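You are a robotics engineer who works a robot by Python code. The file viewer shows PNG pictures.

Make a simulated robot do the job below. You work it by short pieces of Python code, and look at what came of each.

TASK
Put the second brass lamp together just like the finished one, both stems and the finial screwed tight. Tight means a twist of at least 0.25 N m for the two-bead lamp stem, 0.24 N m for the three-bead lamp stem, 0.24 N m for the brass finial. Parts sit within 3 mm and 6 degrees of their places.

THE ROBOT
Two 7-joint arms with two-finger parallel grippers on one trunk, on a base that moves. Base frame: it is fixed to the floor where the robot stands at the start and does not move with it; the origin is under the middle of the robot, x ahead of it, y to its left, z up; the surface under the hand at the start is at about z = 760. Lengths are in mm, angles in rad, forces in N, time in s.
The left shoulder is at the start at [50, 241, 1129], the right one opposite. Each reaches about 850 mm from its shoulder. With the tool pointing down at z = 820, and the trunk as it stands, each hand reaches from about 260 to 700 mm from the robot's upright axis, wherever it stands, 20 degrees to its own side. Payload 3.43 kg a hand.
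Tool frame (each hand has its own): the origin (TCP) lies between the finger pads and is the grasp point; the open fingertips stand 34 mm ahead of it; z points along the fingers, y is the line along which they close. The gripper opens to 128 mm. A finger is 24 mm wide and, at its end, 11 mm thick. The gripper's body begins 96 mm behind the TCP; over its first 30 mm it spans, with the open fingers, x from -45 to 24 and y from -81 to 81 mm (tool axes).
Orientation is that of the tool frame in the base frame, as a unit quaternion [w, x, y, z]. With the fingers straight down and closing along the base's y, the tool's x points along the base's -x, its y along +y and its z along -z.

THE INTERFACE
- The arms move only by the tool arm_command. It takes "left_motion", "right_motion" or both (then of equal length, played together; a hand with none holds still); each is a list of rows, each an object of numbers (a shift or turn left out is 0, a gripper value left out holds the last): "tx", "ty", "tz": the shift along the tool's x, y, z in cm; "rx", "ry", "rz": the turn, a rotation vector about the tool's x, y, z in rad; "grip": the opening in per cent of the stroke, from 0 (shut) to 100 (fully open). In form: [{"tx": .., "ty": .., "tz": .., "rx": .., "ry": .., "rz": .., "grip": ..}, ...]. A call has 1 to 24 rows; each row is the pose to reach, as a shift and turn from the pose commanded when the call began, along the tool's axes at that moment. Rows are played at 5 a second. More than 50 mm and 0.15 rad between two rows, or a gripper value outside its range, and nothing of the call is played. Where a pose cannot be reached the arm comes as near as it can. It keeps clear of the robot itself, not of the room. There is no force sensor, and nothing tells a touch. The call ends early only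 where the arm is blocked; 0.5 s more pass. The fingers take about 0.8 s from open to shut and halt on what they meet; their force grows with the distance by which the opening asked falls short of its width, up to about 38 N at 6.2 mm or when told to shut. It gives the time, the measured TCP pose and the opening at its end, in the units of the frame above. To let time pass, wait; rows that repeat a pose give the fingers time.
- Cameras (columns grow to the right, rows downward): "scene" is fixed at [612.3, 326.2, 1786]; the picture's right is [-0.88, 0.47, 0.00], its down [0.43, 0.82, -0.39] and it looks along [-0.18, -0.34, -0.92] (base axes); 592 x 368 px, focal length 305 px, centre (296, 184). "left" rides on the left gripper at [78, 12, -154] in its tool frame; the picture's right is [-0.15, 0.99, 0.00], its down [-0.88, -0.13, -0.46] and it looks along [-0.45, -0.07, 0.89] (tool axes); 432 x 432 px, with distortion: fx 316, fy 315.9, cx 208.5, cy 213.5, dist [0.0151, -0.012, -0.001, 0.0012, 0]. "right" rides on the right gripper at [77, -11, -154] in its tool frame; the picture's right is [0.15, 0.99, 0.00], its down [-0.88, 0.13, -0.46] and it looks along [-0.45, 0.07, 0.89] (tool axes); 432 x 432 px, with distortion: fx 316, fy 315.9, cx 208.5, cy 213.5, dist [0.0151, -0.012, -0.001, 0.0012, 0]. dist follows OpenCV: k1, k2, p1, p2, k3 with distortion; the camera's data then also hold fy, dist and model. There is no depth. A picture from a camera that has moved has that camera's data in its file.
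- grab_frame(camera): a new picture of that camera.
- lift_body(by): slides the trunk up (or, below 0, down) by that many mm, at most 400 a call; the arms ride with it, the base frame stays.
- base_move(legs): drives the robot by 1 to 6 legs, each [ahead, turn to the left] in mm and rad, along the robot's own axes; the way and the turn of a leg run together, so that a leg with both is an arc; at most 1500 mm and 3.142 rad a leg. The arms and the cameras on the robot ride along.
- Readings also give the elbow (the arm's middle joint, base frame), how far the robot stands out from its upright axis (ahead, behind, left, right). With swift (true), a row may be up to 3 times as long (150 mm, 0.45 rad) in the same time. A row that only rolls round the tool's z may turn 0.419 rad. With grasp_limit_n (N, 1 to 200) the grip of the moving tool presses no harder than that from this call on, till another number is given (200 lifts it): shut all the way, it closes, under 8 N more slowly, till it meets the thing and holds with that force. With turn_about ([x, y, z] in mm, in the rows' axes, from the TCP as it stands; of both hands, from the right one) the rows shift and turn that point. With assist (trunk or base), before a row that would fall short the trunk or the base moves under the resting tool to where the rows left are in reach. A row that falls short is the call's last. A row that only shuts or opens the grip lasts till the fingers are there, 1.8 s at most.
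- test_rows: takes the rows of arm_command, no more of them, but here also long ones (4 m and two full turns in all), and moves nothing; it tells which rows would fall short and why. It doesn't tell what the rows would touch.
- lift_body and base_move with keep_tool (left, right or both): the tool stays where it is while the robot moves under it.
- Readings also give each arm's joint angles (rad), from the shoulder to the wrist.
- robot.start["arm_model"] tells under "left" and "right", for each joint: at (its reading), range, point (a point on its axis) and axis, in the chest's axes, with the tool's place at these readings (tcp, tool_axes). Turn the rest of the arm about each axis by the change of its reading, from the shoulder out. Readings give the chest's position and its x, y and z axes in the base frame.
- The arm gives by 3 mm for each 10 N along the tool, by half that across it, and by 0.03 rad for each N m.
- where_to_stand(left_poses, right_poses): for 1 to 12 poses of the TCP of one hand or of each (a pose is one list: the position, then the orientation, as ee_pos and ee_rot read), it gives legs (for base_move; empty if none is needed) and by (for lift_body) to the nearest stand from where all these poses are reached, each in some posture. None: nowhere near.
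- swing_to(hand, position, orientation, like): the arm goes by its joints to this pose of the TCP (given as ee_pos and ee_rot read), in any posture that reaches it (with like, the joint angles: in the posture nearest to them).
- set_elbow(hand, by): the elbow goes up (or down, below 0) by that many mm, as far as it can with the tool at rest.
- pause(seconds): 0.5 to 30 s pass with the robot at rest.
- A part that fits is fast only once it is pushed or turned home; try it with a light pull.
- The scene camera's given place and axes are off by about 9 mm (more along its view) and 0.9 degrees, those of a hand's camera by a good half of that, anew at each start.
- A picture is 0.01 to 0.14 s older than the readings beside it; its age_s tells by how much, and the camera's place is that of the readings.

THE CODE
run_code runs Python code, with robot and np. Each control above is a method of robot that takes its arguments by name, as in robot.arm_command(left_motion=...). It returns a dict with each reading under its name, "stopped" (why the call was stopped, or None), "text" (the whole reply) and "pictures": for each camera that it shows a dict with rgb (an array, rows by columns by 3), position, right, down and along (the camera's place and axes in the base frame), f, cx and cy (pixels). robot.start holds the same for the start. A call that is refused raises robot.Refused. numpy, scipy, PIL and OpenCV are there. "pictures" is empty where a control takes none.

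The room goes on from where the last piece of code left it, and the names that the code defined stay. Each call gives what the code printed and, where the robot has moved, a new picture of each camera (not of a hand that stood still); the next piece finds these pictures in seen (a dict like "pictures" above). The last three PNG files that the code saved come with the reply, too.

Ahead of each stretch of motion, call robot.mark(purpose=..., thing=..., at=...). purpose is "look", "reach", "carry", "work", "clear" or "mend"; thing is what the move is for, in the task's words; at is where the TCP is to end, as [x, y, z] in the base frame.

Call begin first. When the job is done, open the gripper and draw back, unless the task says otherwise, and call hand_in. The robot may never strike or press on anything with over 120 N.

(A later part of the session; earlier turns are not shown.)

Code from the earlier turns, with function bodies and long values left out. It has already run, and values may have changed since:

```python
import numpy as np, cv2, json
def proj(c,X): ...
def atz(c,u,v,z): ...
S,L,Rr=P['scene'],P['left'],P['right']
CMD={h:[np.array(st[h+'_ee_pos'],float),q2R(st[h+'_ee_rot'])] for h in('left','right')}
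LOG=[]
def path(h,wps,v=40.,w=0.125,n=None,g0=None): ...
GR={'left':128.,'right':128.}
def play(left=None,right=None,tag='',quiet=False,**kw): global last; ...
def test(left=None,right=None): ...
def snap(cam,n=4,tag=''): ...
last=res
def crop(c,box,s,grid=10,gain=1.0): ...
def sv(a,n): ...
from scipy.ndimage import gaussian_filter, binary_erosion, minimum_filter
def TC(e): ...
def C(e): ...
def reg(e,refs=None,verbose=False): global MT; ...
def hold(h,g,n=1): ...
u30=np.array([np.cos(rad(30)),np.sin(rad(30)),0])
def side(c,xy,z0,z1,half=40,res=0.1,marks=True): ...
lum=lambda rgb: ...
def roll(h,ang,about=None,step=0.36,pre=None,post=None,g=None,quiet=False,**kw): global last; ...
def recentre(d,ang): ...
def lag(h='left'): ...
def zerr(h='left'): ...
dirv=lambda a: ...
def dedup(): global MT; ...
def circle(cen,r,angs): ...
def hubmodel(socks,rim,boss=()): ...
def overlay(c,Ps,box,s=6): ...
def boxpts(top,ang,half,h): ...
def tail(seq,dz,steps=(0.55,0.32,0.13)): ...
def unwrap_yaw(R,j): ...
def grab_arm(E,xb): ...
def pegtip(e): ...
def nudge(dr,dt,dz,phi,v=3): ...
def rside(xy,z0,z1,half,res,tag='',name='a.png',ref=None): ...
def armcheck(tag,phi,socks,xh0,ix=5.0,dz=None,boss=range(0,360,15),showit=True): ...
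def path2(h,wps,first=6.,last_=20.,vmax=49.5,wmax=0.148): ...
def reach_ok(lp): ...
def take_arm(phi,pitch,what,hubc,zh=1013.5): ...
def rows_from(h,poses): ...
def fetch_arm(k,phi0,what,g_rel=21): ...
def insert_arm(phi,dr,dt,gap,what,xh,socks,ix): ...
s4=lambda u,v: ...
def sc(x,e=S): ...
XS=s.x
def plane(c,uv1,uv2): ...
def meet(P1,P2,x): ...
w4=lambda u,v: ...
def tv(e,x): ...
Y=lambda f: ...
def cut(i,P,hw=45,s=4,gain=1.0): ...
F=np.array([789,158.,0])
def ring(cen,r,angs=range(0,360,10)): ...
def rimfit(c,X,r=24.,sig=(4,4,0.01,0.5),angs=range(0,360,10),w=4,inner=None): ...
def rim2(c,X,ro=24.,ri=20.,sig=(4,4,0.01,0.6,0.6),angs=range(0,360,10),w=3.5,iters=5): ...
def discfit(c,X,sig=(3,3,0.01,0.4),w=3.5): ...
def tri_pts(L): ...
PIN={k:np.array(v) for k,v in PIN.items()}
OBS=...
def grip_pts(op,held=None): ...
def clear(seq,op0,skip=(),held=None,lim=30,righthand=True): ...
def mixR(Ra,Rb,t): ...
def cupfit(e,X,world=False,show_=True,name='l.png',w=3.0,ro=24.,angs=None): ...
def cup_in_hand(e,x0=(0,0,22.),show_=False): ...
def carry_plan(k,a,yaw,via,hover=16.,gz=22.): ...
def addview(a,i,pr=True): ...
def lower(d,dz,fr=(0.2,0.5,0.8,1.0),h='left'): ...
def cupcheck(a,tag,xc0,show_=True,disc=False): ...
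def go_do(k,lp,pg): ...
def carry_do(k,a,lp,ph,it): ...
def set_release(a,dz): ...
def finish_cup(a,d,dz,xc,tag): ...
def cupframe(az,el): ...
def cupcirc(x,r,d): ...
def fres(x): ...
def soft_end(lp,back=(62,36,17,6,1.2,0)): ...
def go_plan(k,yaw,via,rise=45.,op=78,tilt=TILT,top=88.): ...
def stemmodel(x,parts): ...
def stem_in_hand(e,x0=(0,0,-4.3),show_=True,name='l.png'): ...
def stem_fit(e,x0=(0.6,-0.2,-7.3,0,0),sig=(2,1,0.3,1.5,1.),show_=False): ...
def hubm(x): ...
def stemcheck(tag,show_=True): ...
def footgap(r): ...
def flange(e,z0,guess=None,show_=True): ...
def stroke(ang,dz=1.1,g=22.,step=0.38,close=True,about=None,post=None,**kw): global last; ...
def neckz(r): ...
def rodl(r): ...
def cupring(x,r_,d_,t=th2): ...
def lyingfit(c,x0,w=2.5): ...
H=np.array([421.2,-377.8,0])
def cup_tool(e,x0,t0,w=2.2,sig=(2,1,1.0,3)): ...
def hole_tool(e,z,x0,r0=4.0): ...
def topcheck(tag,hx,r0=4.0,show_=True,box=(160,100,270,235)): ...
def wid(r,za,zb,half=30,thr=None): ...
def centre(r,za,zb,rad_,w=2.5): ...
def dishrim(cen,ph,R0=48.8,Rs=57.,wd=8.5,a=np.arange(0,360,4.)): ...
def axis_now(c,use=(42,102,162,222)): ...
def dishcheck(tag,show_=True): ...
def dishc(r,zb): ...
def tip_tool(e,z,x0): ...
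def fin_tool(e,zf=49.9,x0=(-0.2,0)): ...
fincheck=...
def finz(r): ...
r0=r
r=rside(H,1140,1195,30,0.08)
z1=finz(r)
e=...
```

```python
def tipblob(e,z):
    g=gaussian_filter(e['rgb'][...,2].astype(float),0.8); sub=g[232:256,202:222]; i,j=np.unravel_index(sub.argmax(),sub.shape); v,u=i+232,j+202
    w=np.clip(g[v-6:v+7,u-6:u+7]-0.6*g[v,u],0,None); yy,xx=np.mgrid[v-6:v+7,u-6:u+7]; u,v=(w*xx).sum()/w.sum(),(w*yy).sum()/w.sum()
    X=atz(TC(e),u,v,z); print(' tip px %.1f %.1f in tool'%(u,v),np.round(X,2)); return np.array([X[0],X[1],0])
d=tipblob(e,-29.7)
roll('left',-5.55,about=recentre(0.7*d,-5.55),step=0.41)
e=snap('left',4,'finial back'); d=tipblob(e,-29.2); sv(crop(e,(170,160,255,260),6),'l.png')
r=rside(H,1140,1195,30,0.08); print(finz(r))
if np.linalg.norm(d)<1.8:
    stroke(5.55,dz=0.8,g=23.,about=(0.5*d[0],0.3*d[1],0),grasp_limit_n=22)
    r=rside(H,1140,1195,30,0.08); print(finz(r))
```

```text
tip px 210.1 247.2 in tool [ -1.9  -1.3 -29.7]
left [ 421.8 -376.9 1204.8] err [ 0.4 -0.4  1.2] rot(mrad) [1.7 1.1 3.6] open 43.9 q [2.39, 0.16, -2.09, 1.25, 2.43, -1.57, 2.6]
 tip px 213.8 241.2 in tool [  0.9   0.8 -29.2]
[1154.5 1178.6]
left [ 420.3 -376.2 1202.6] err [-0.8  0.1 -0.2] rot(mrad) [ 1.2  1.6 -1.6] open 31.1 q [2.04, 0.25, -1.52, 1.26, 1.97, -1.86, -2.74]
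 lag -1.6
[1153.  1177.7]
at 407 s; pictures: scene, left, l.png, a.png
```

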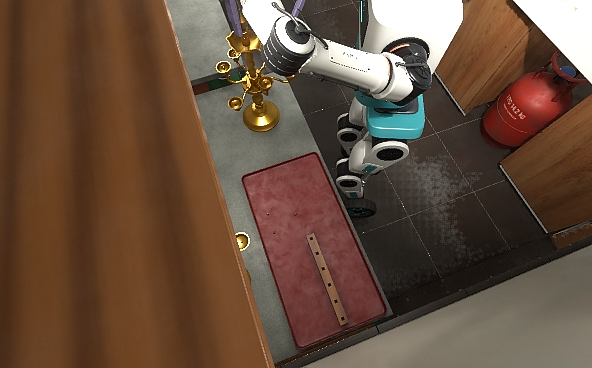

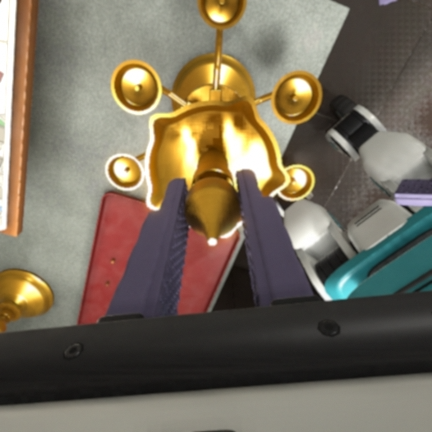

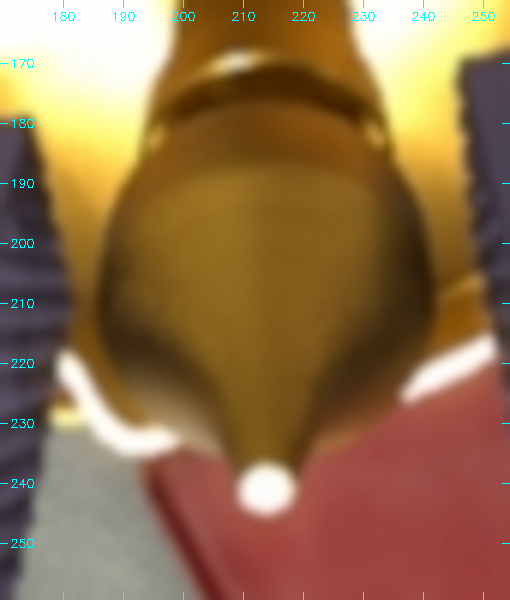

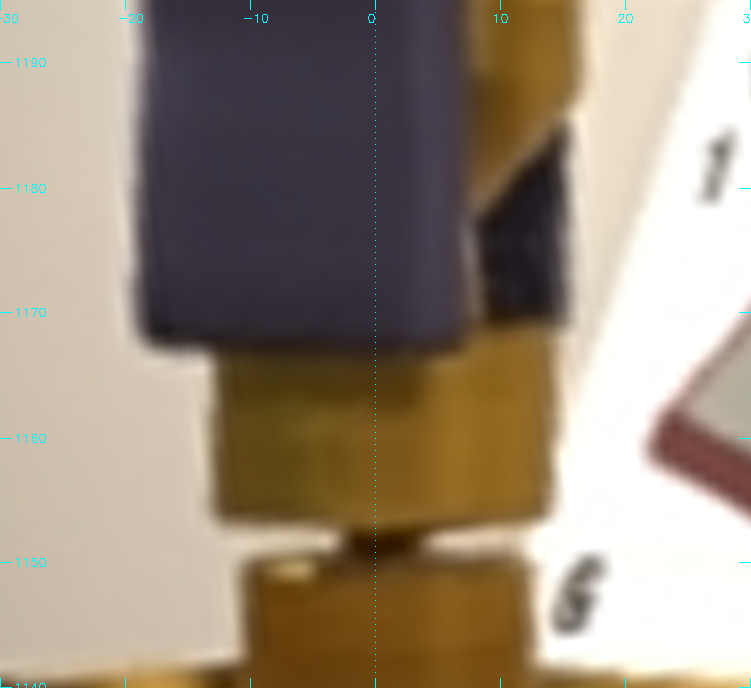

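```python
ab=(0.3,0.2,0)
for k in range(2):
    roll('left',-5.55,about=ab,step=0.41,pre=44)
    e=snap('left',3,'finial back'); d=tipblob(e,-29.0)
    if np.linalg.norm(d)>2.2: print('off centre'); break
    stroke(5.55,dz=1.1,g=23.,about=ab,grasp_limit_n=20)
    r=rside(H,1135,1190,30,0.08); z1=finz(r); print(z1)
    if lag()>9 or z1[0]<1151.3: break
```

```text
left [ 421.7 -376.  1204.2] err [0.4 0.5 1.4] rot(mrad) [ 1.7  1.1 -0.8] open 43.7 q [2.4, 0.16, -2.1, 1.26, 2.44, -1.56, 2.59]
 tip px 212.8 239.1 in tool [  2.    0.5 -29. ]
left [ 421.2 -376.8 1201.6] err [ 0.1 -0.5 -0.1] rot(mrad) [ 5.6  1.  -4.4] open 31.2 q [2.05, 0.24, -1.53, 1.26, 1.98, -1.86, -2.74]
 lag -4.4
[1152.4 1179.9]
left [ 422.2 -376.8 1201.4] err [ 0.9 -0.3 -0.3] rot(mrad) [2.2 3.9 6.4] open 44.3 q [2.4, 0.16, -2.12, 1.26, 2.45, -1.56, 2.59]
 tip px 214.0 241.4 in tool [  0.7   0.9 -29. ]
left [ 419.8 -376.1 1200. ] err [-1.3  0.2 -0.6] rot(mrad) [-3.3  2.3 -3.2] open 31.2 q [2.01, 0.25, -1.47, 1.27, 1.93, -1.88, -2.72]
 lag -3.2
[1150.8 1174.8]
at 425 s; pictures: scene, a.png
```

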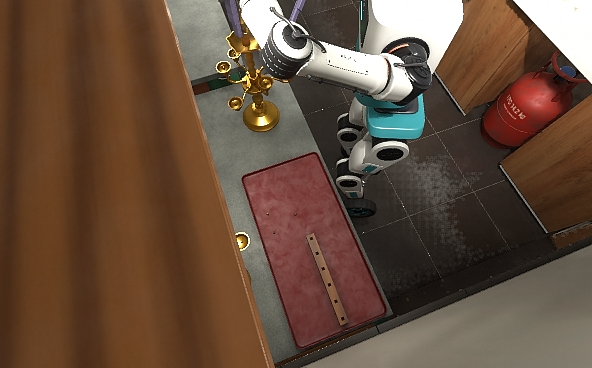

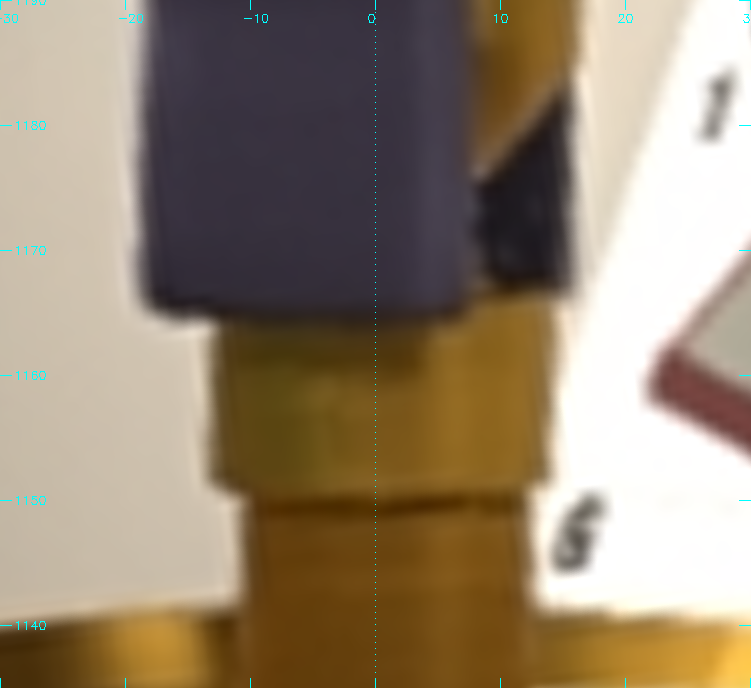

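```python
roll('left',-5.55,about=ab,step=0.41,pre=44)
e=snap('left',3,'finial back'); d=tipblob(e,-29.0)
stroke(4.2,dz=1.8,g=23.,about=ab,grasp_limit_n=20)
r=rside(H,1085,1190,65,0.12); print(finz(r),'zerr',zerr())
```

```text
left [ 422.6 -377.9 1199.9] err [ 1.3 -1.4 -0.7] rot(mrad) [ 1.1 -1.7  1.9] open 43.9 q [2.39, 0.17, -2.09, 1.26, 2.43, -1.56, 2.6]
 tip px 212.8 241.3 in tool [  0.8   0.3 -29. ]
left [ 421.7 -378.2 1198.9] err [ 1.  -1.7  0.1] rot(mrad) [-2.2  3.9  5.1] open 31.3 q [2.05, 0.25, -1.55, 1.26, 1.99, -1.83, -1.39]
 lag 5.1
[1150.4 1176.2] zerr 0.09999999999968168
at 433 s; pictures: scene, left, a.png
```

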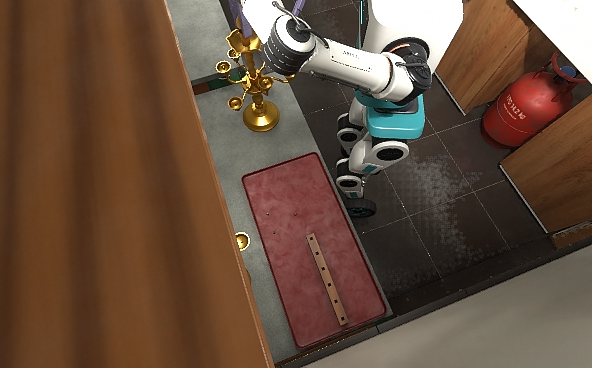

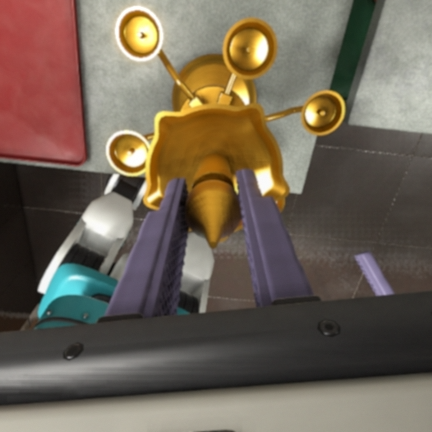

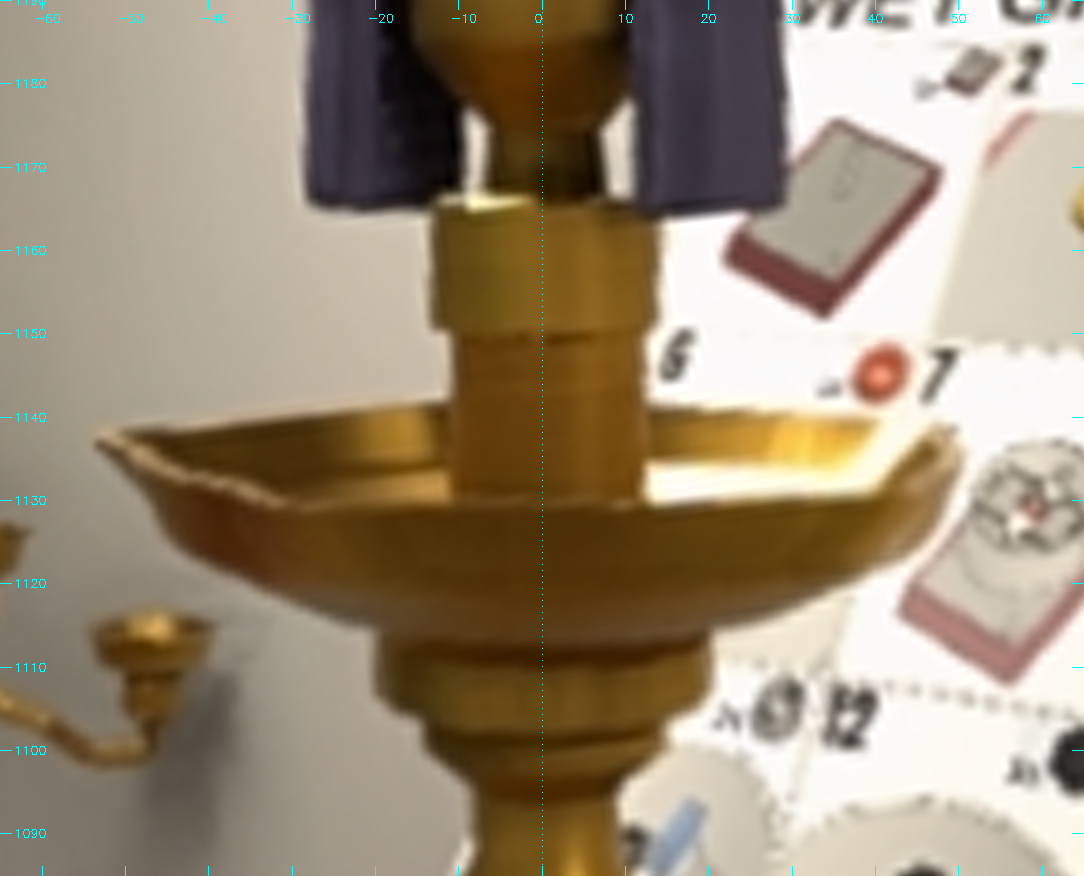

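```python
rA=r
stroke(0.7,dz=1.2,g=23.,step=0.2,about=ab,grasp_limit_n=30)
r=rside(H,1010,1190,110,0.2); print('zerr',zerr())
def cupl(r):
    im,ls,zs,rt=side(C(r),H,1040,1050,140,0.1,False); p=gaussian_filter(im[...,2].astype(float).mean(0),3); d=np.gradient(p); m=(ls>-130)&(ls<-40); return round(float(ls[m][np.argmax(d[m])]),1)
print(cupl(r0),cupl(rA),cupl(r))
```

```text
left [ 422.2 -378.6 1198.5] err [ 1.3 -2.2  0.9] rot(mrad) [-6.3 -0.2 17.3] open 31.1 q [2.04, 0.25, -1.53, 1.27, 1.97, -1.84, -2.07]
 lag 17.3
zerr 0.8999999999996362
-68.8 -68.7 -68.6
at 434 s; pictures: scene, left, a.png
```

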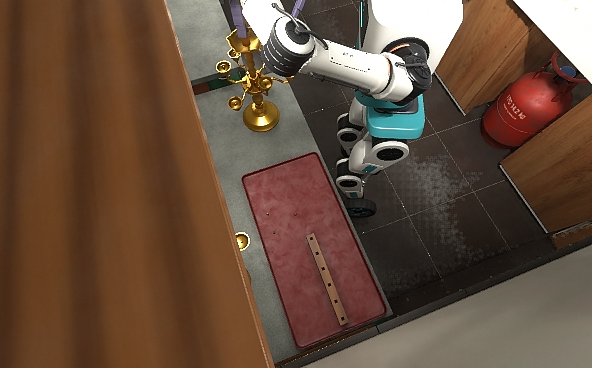

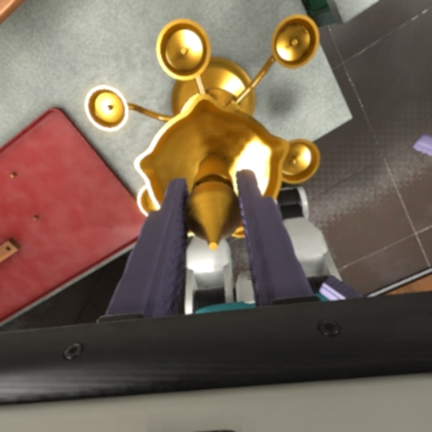

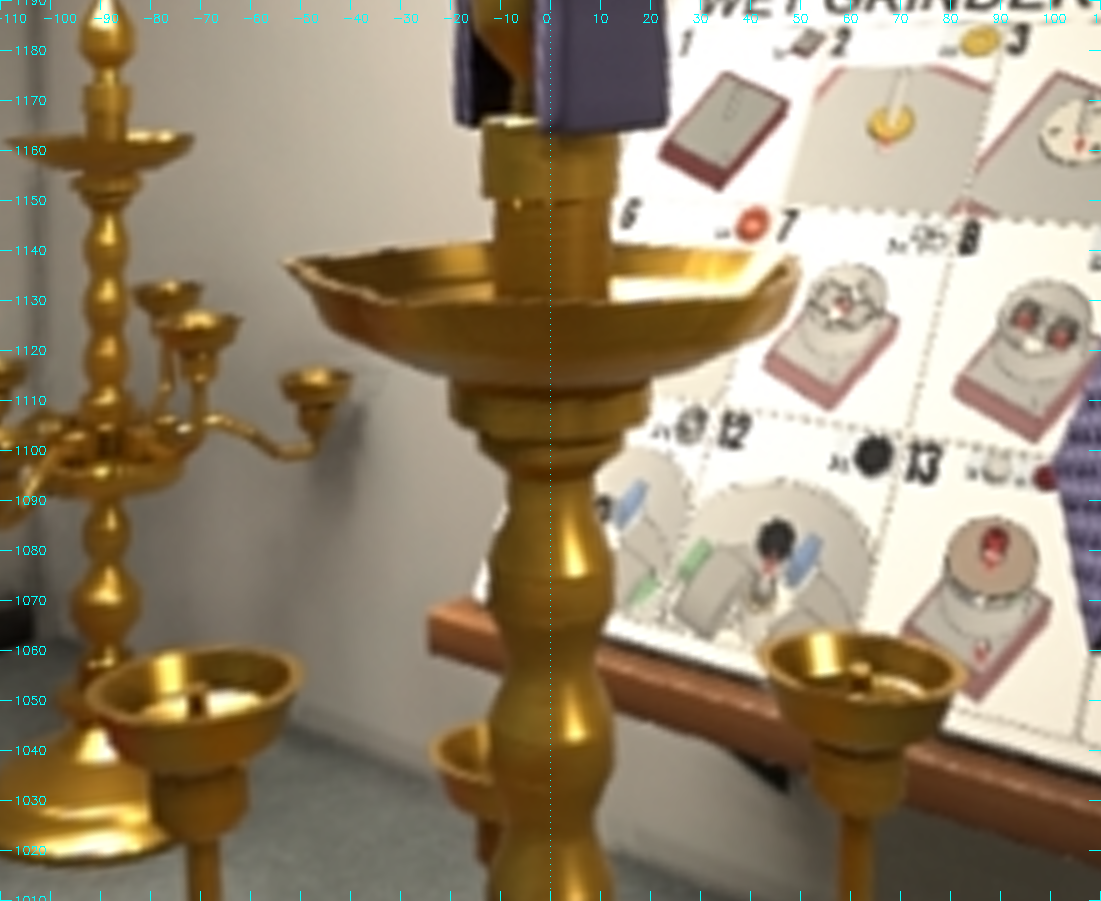

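```python
OBS['fin2']=(H[0],H[1],15.6,1150,1229)
p0,R0_=CMD['left']; hd=-R0_[:,0]; print('heading',np.degrees(np.arctan2(hd[1],hd[0])))
sG=GR['left']; GR['left']=64
pe=np.array([345,-195,1215.])
lp=path('left',[(p0+hd*42+[0,0,10],R0_,64),(pe,R0_,128)],v=36); clear(lp,64,lim=45); GR['left']=sG
pr,Rr=CMD['right']; rp=hold('right',None,1)+path('right',[(pr-45*u30+[0,0,20],Rr,None)],v=12)
print(len(lp),len(rp)); test(left=lp); test(right=rp)
for x in lp: print(np.round(x[0]),round(x[2]),end='')
```

```text
heading 146.70983628851306
  rows 7 gaps {'stud3': (28, 0), 'dish2': (32, 0), 'boss2': (27, 0), 'fin2': (16, 0)}
7 7
every row is in reach
every row is in reach
[ 404. -368. 1203.] 64[ 381. -346. 1209.] 68[ 368. -319. 1211.] 82[ 356. -287. 1213.] 96[ 349. -249. 1214.] 110[ 345. -214. 1215.] 122[ 345. -195. 1215.] 128
at 434 s; pictures: scene
```

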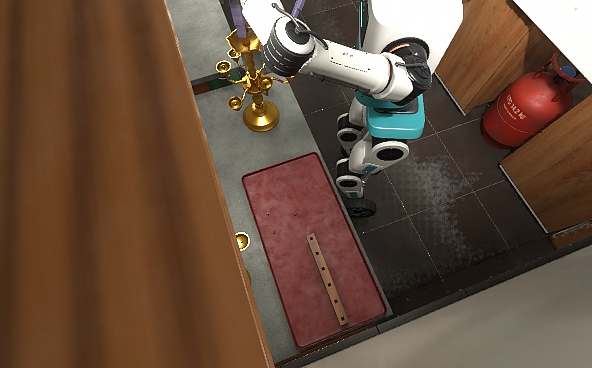

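```python
l1=lag()
robot.mark(purpose='clear',thing='brass finial',at=pe.tolist())
play(left=hold('left',64),grasp_limit_n=200); l0=lag(); print('lag %.1f -> %.1f, twist %.2f Nm'%(l1,l0,(l1-l0)/30))
if (l1-l0)/30>0.38:
    play(left=lp,right=rp)
    R27=snap('right',10,'final'); cr=reg(R27)
    sv(np.hstack([side(cr,H,745,1245,165,0.5),side(cr,F,745,1245,165,0.5)]),'a.png')
    S5=snap('scene',6,'s'); sv(crop(S5,(180,0,400,360),3),'b.png')
```

```text
left [ 422.6 -374.6 1197.6] err [ 1.7  1.8 -0. ] rot(mrad) [-4.4 -0.8  0.8] open 64.1 q [2.04, 0.26, -1.53, 1.28, 1.97, -1.84, -2.08]
lag 17.3 -> 0.8, twist 0.55 Nm
left [ 344.4 -194.9 1212.8] err [-0.6  0.1 -2.2] rot(mrad) [-6.9 -2.1  0.8] open 128.1 q [2.21, 0.78, -1.44, 2.01, 2.25, -1.86, -1.8]
right [ 243.8 -480.  1161.6] err [ 0.   0.8 -1.4] rot(mrad) [ 0.4 -1.7  3. ] open 128.3 q [1.0, 1.08, -0.44, 2.37, -1.42, 1.31, -3.02]
reg 248 [(60, 0, 13), (62, 0, 13), (63, 0, 13), (170, 0, 12)]
248 right vs ee [-0.3 -0.6  0.2] [ 0.5  0.4 -1.3] vs cam [ 0.2 -0.3  0.7] [-0.2  0.   0.5] vs cmd [-0.3  0.2 -1.2] [ 0.8 -1.3  1.7]
at 437 s; pictures: scene, right, left, a.png, b.png
```

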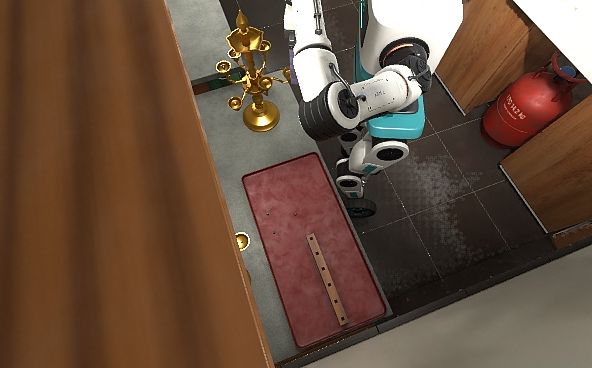

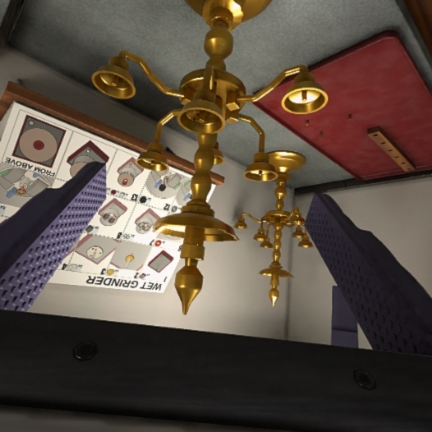

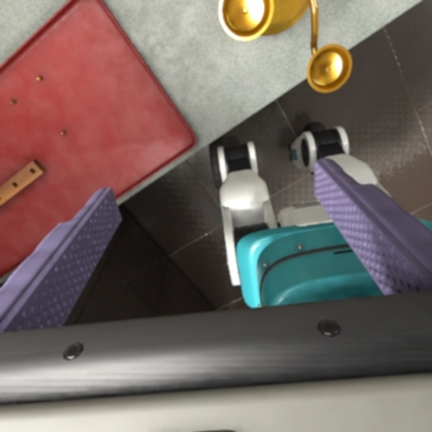

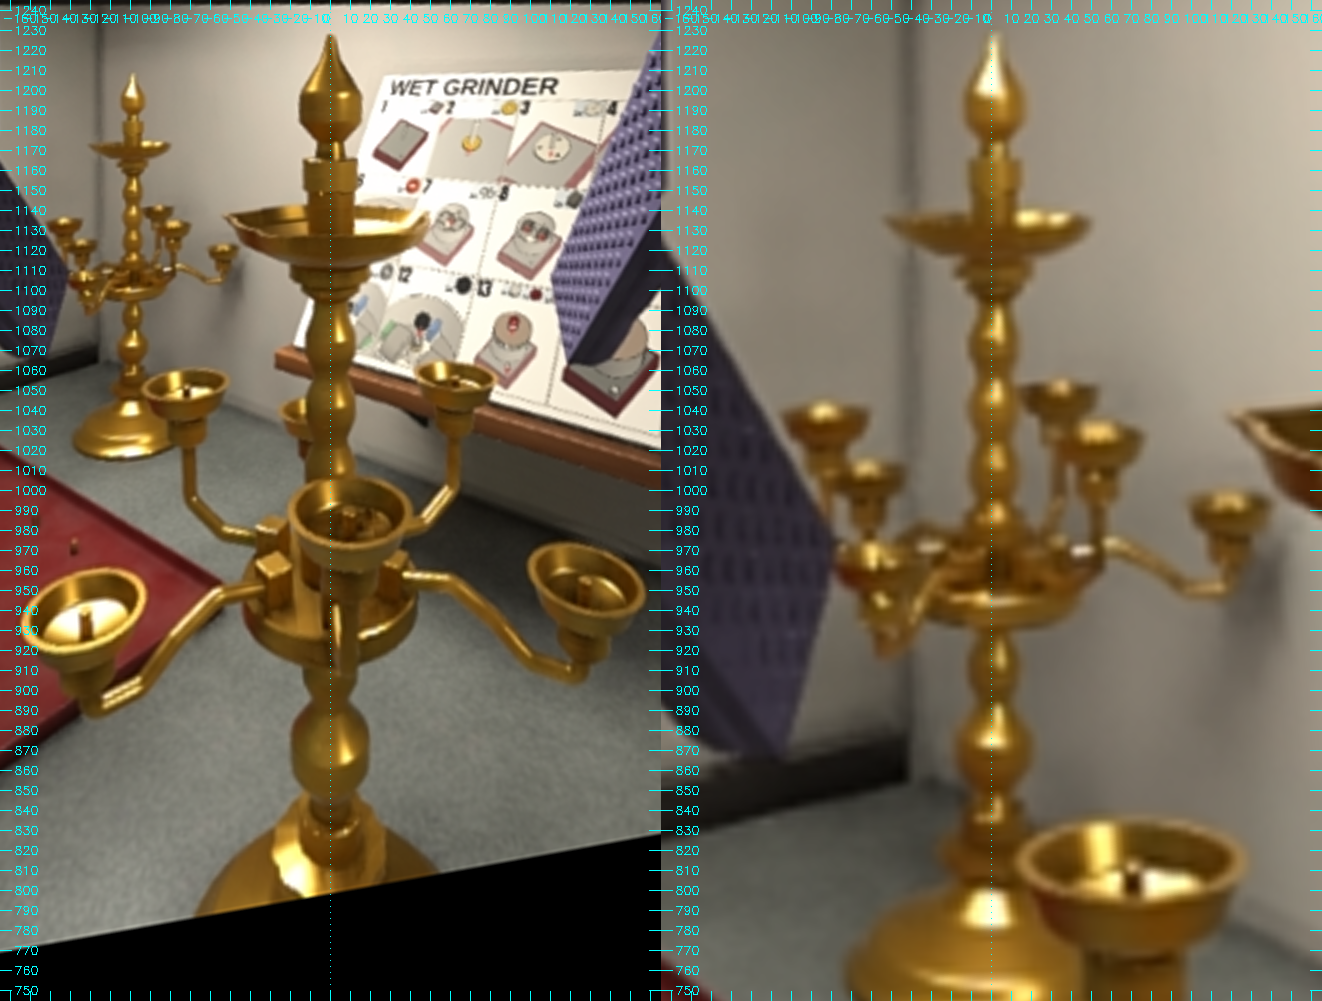

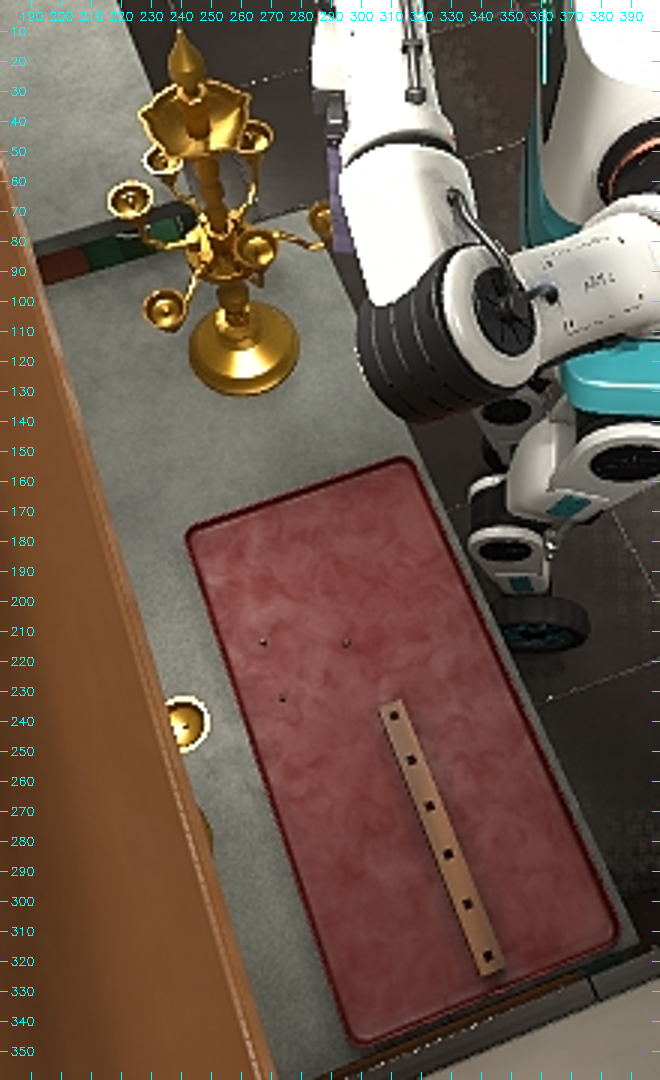

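```python
cs5=sc(XS,S5); c_=C(LOG[234])
for a,z in ((42,989.5),(102,1039),(162,989.5),(222,1039),(282,989.5),(342,1039)):
    X=np.array([*(PIN[a][:2]+1.0*dirv(a-3)[:2]),z]); u,v=proj(cr,X[None])[0]
    if a==42: continue
    x,mad,n1,n2,P=rim2(cr,X,24,20.6,sig=(.7,.7,2,.02,.02),w=1.3); d=x[:2]-H[:2]; print(a,np.round(x[:3],1),'r %.1f az %.1f'%(np.linalg.norm(d),np.degrees(np.arctan2(d[1],d[0]))%360),round(mad,2),n1)
sv(np.hstack([side(cr,H,900,1010,70,0.2),side(cr,H,1085,1235,70,0.2)[:551]]),'a.png')
S0=sc(XS,S); sv(np.hstack([crop(S0,(200,60,420,360),2),crop(S5,(200,60,420,360),2)]),'b.png')
```

```text
102 [ 409.2 -292.1 1039.5] r 86.5 az 98.0 0.34 62
162 [ 307.7 -332.4  991.3] r 122.2 az 158.2 0.3 67
222 [ 353.4 -432.8 1039.1] r 87.3 az 219.1 0.31 45
282 [ 440.  -497.8  989.5] r 121.5 az 278.9 0.4 43
342 [ 503.  -410.7 1038. ] r 88.2 az 338.1 0.37 63
at 437 s; pictures: a.png, b.png
```

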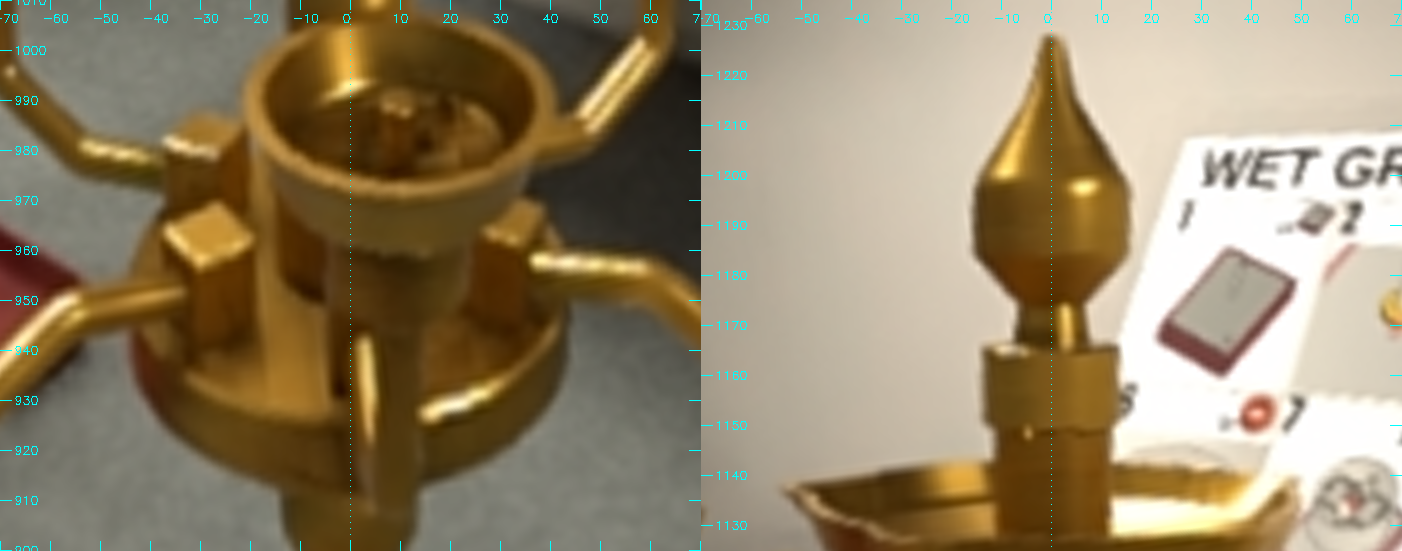

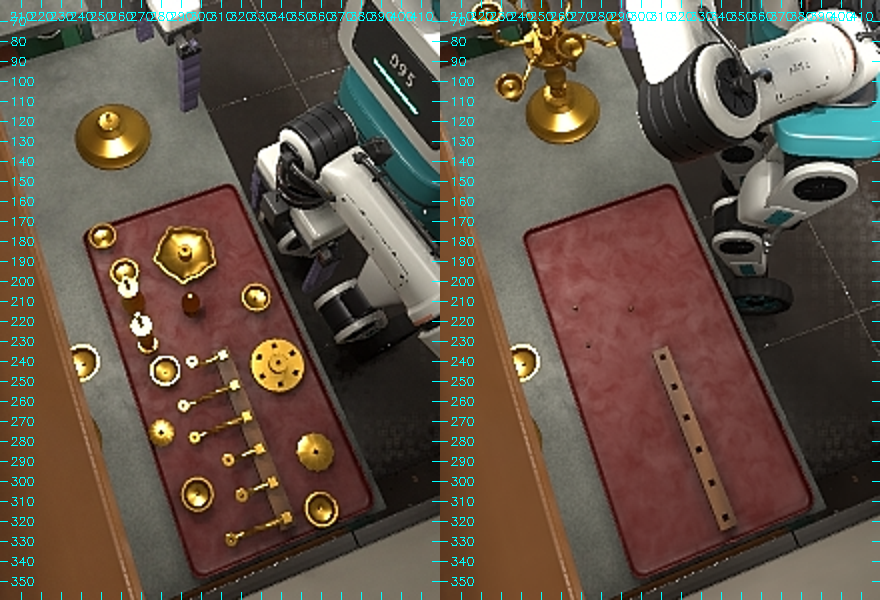

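Request:
hand_in()

```text
Handed in.
```

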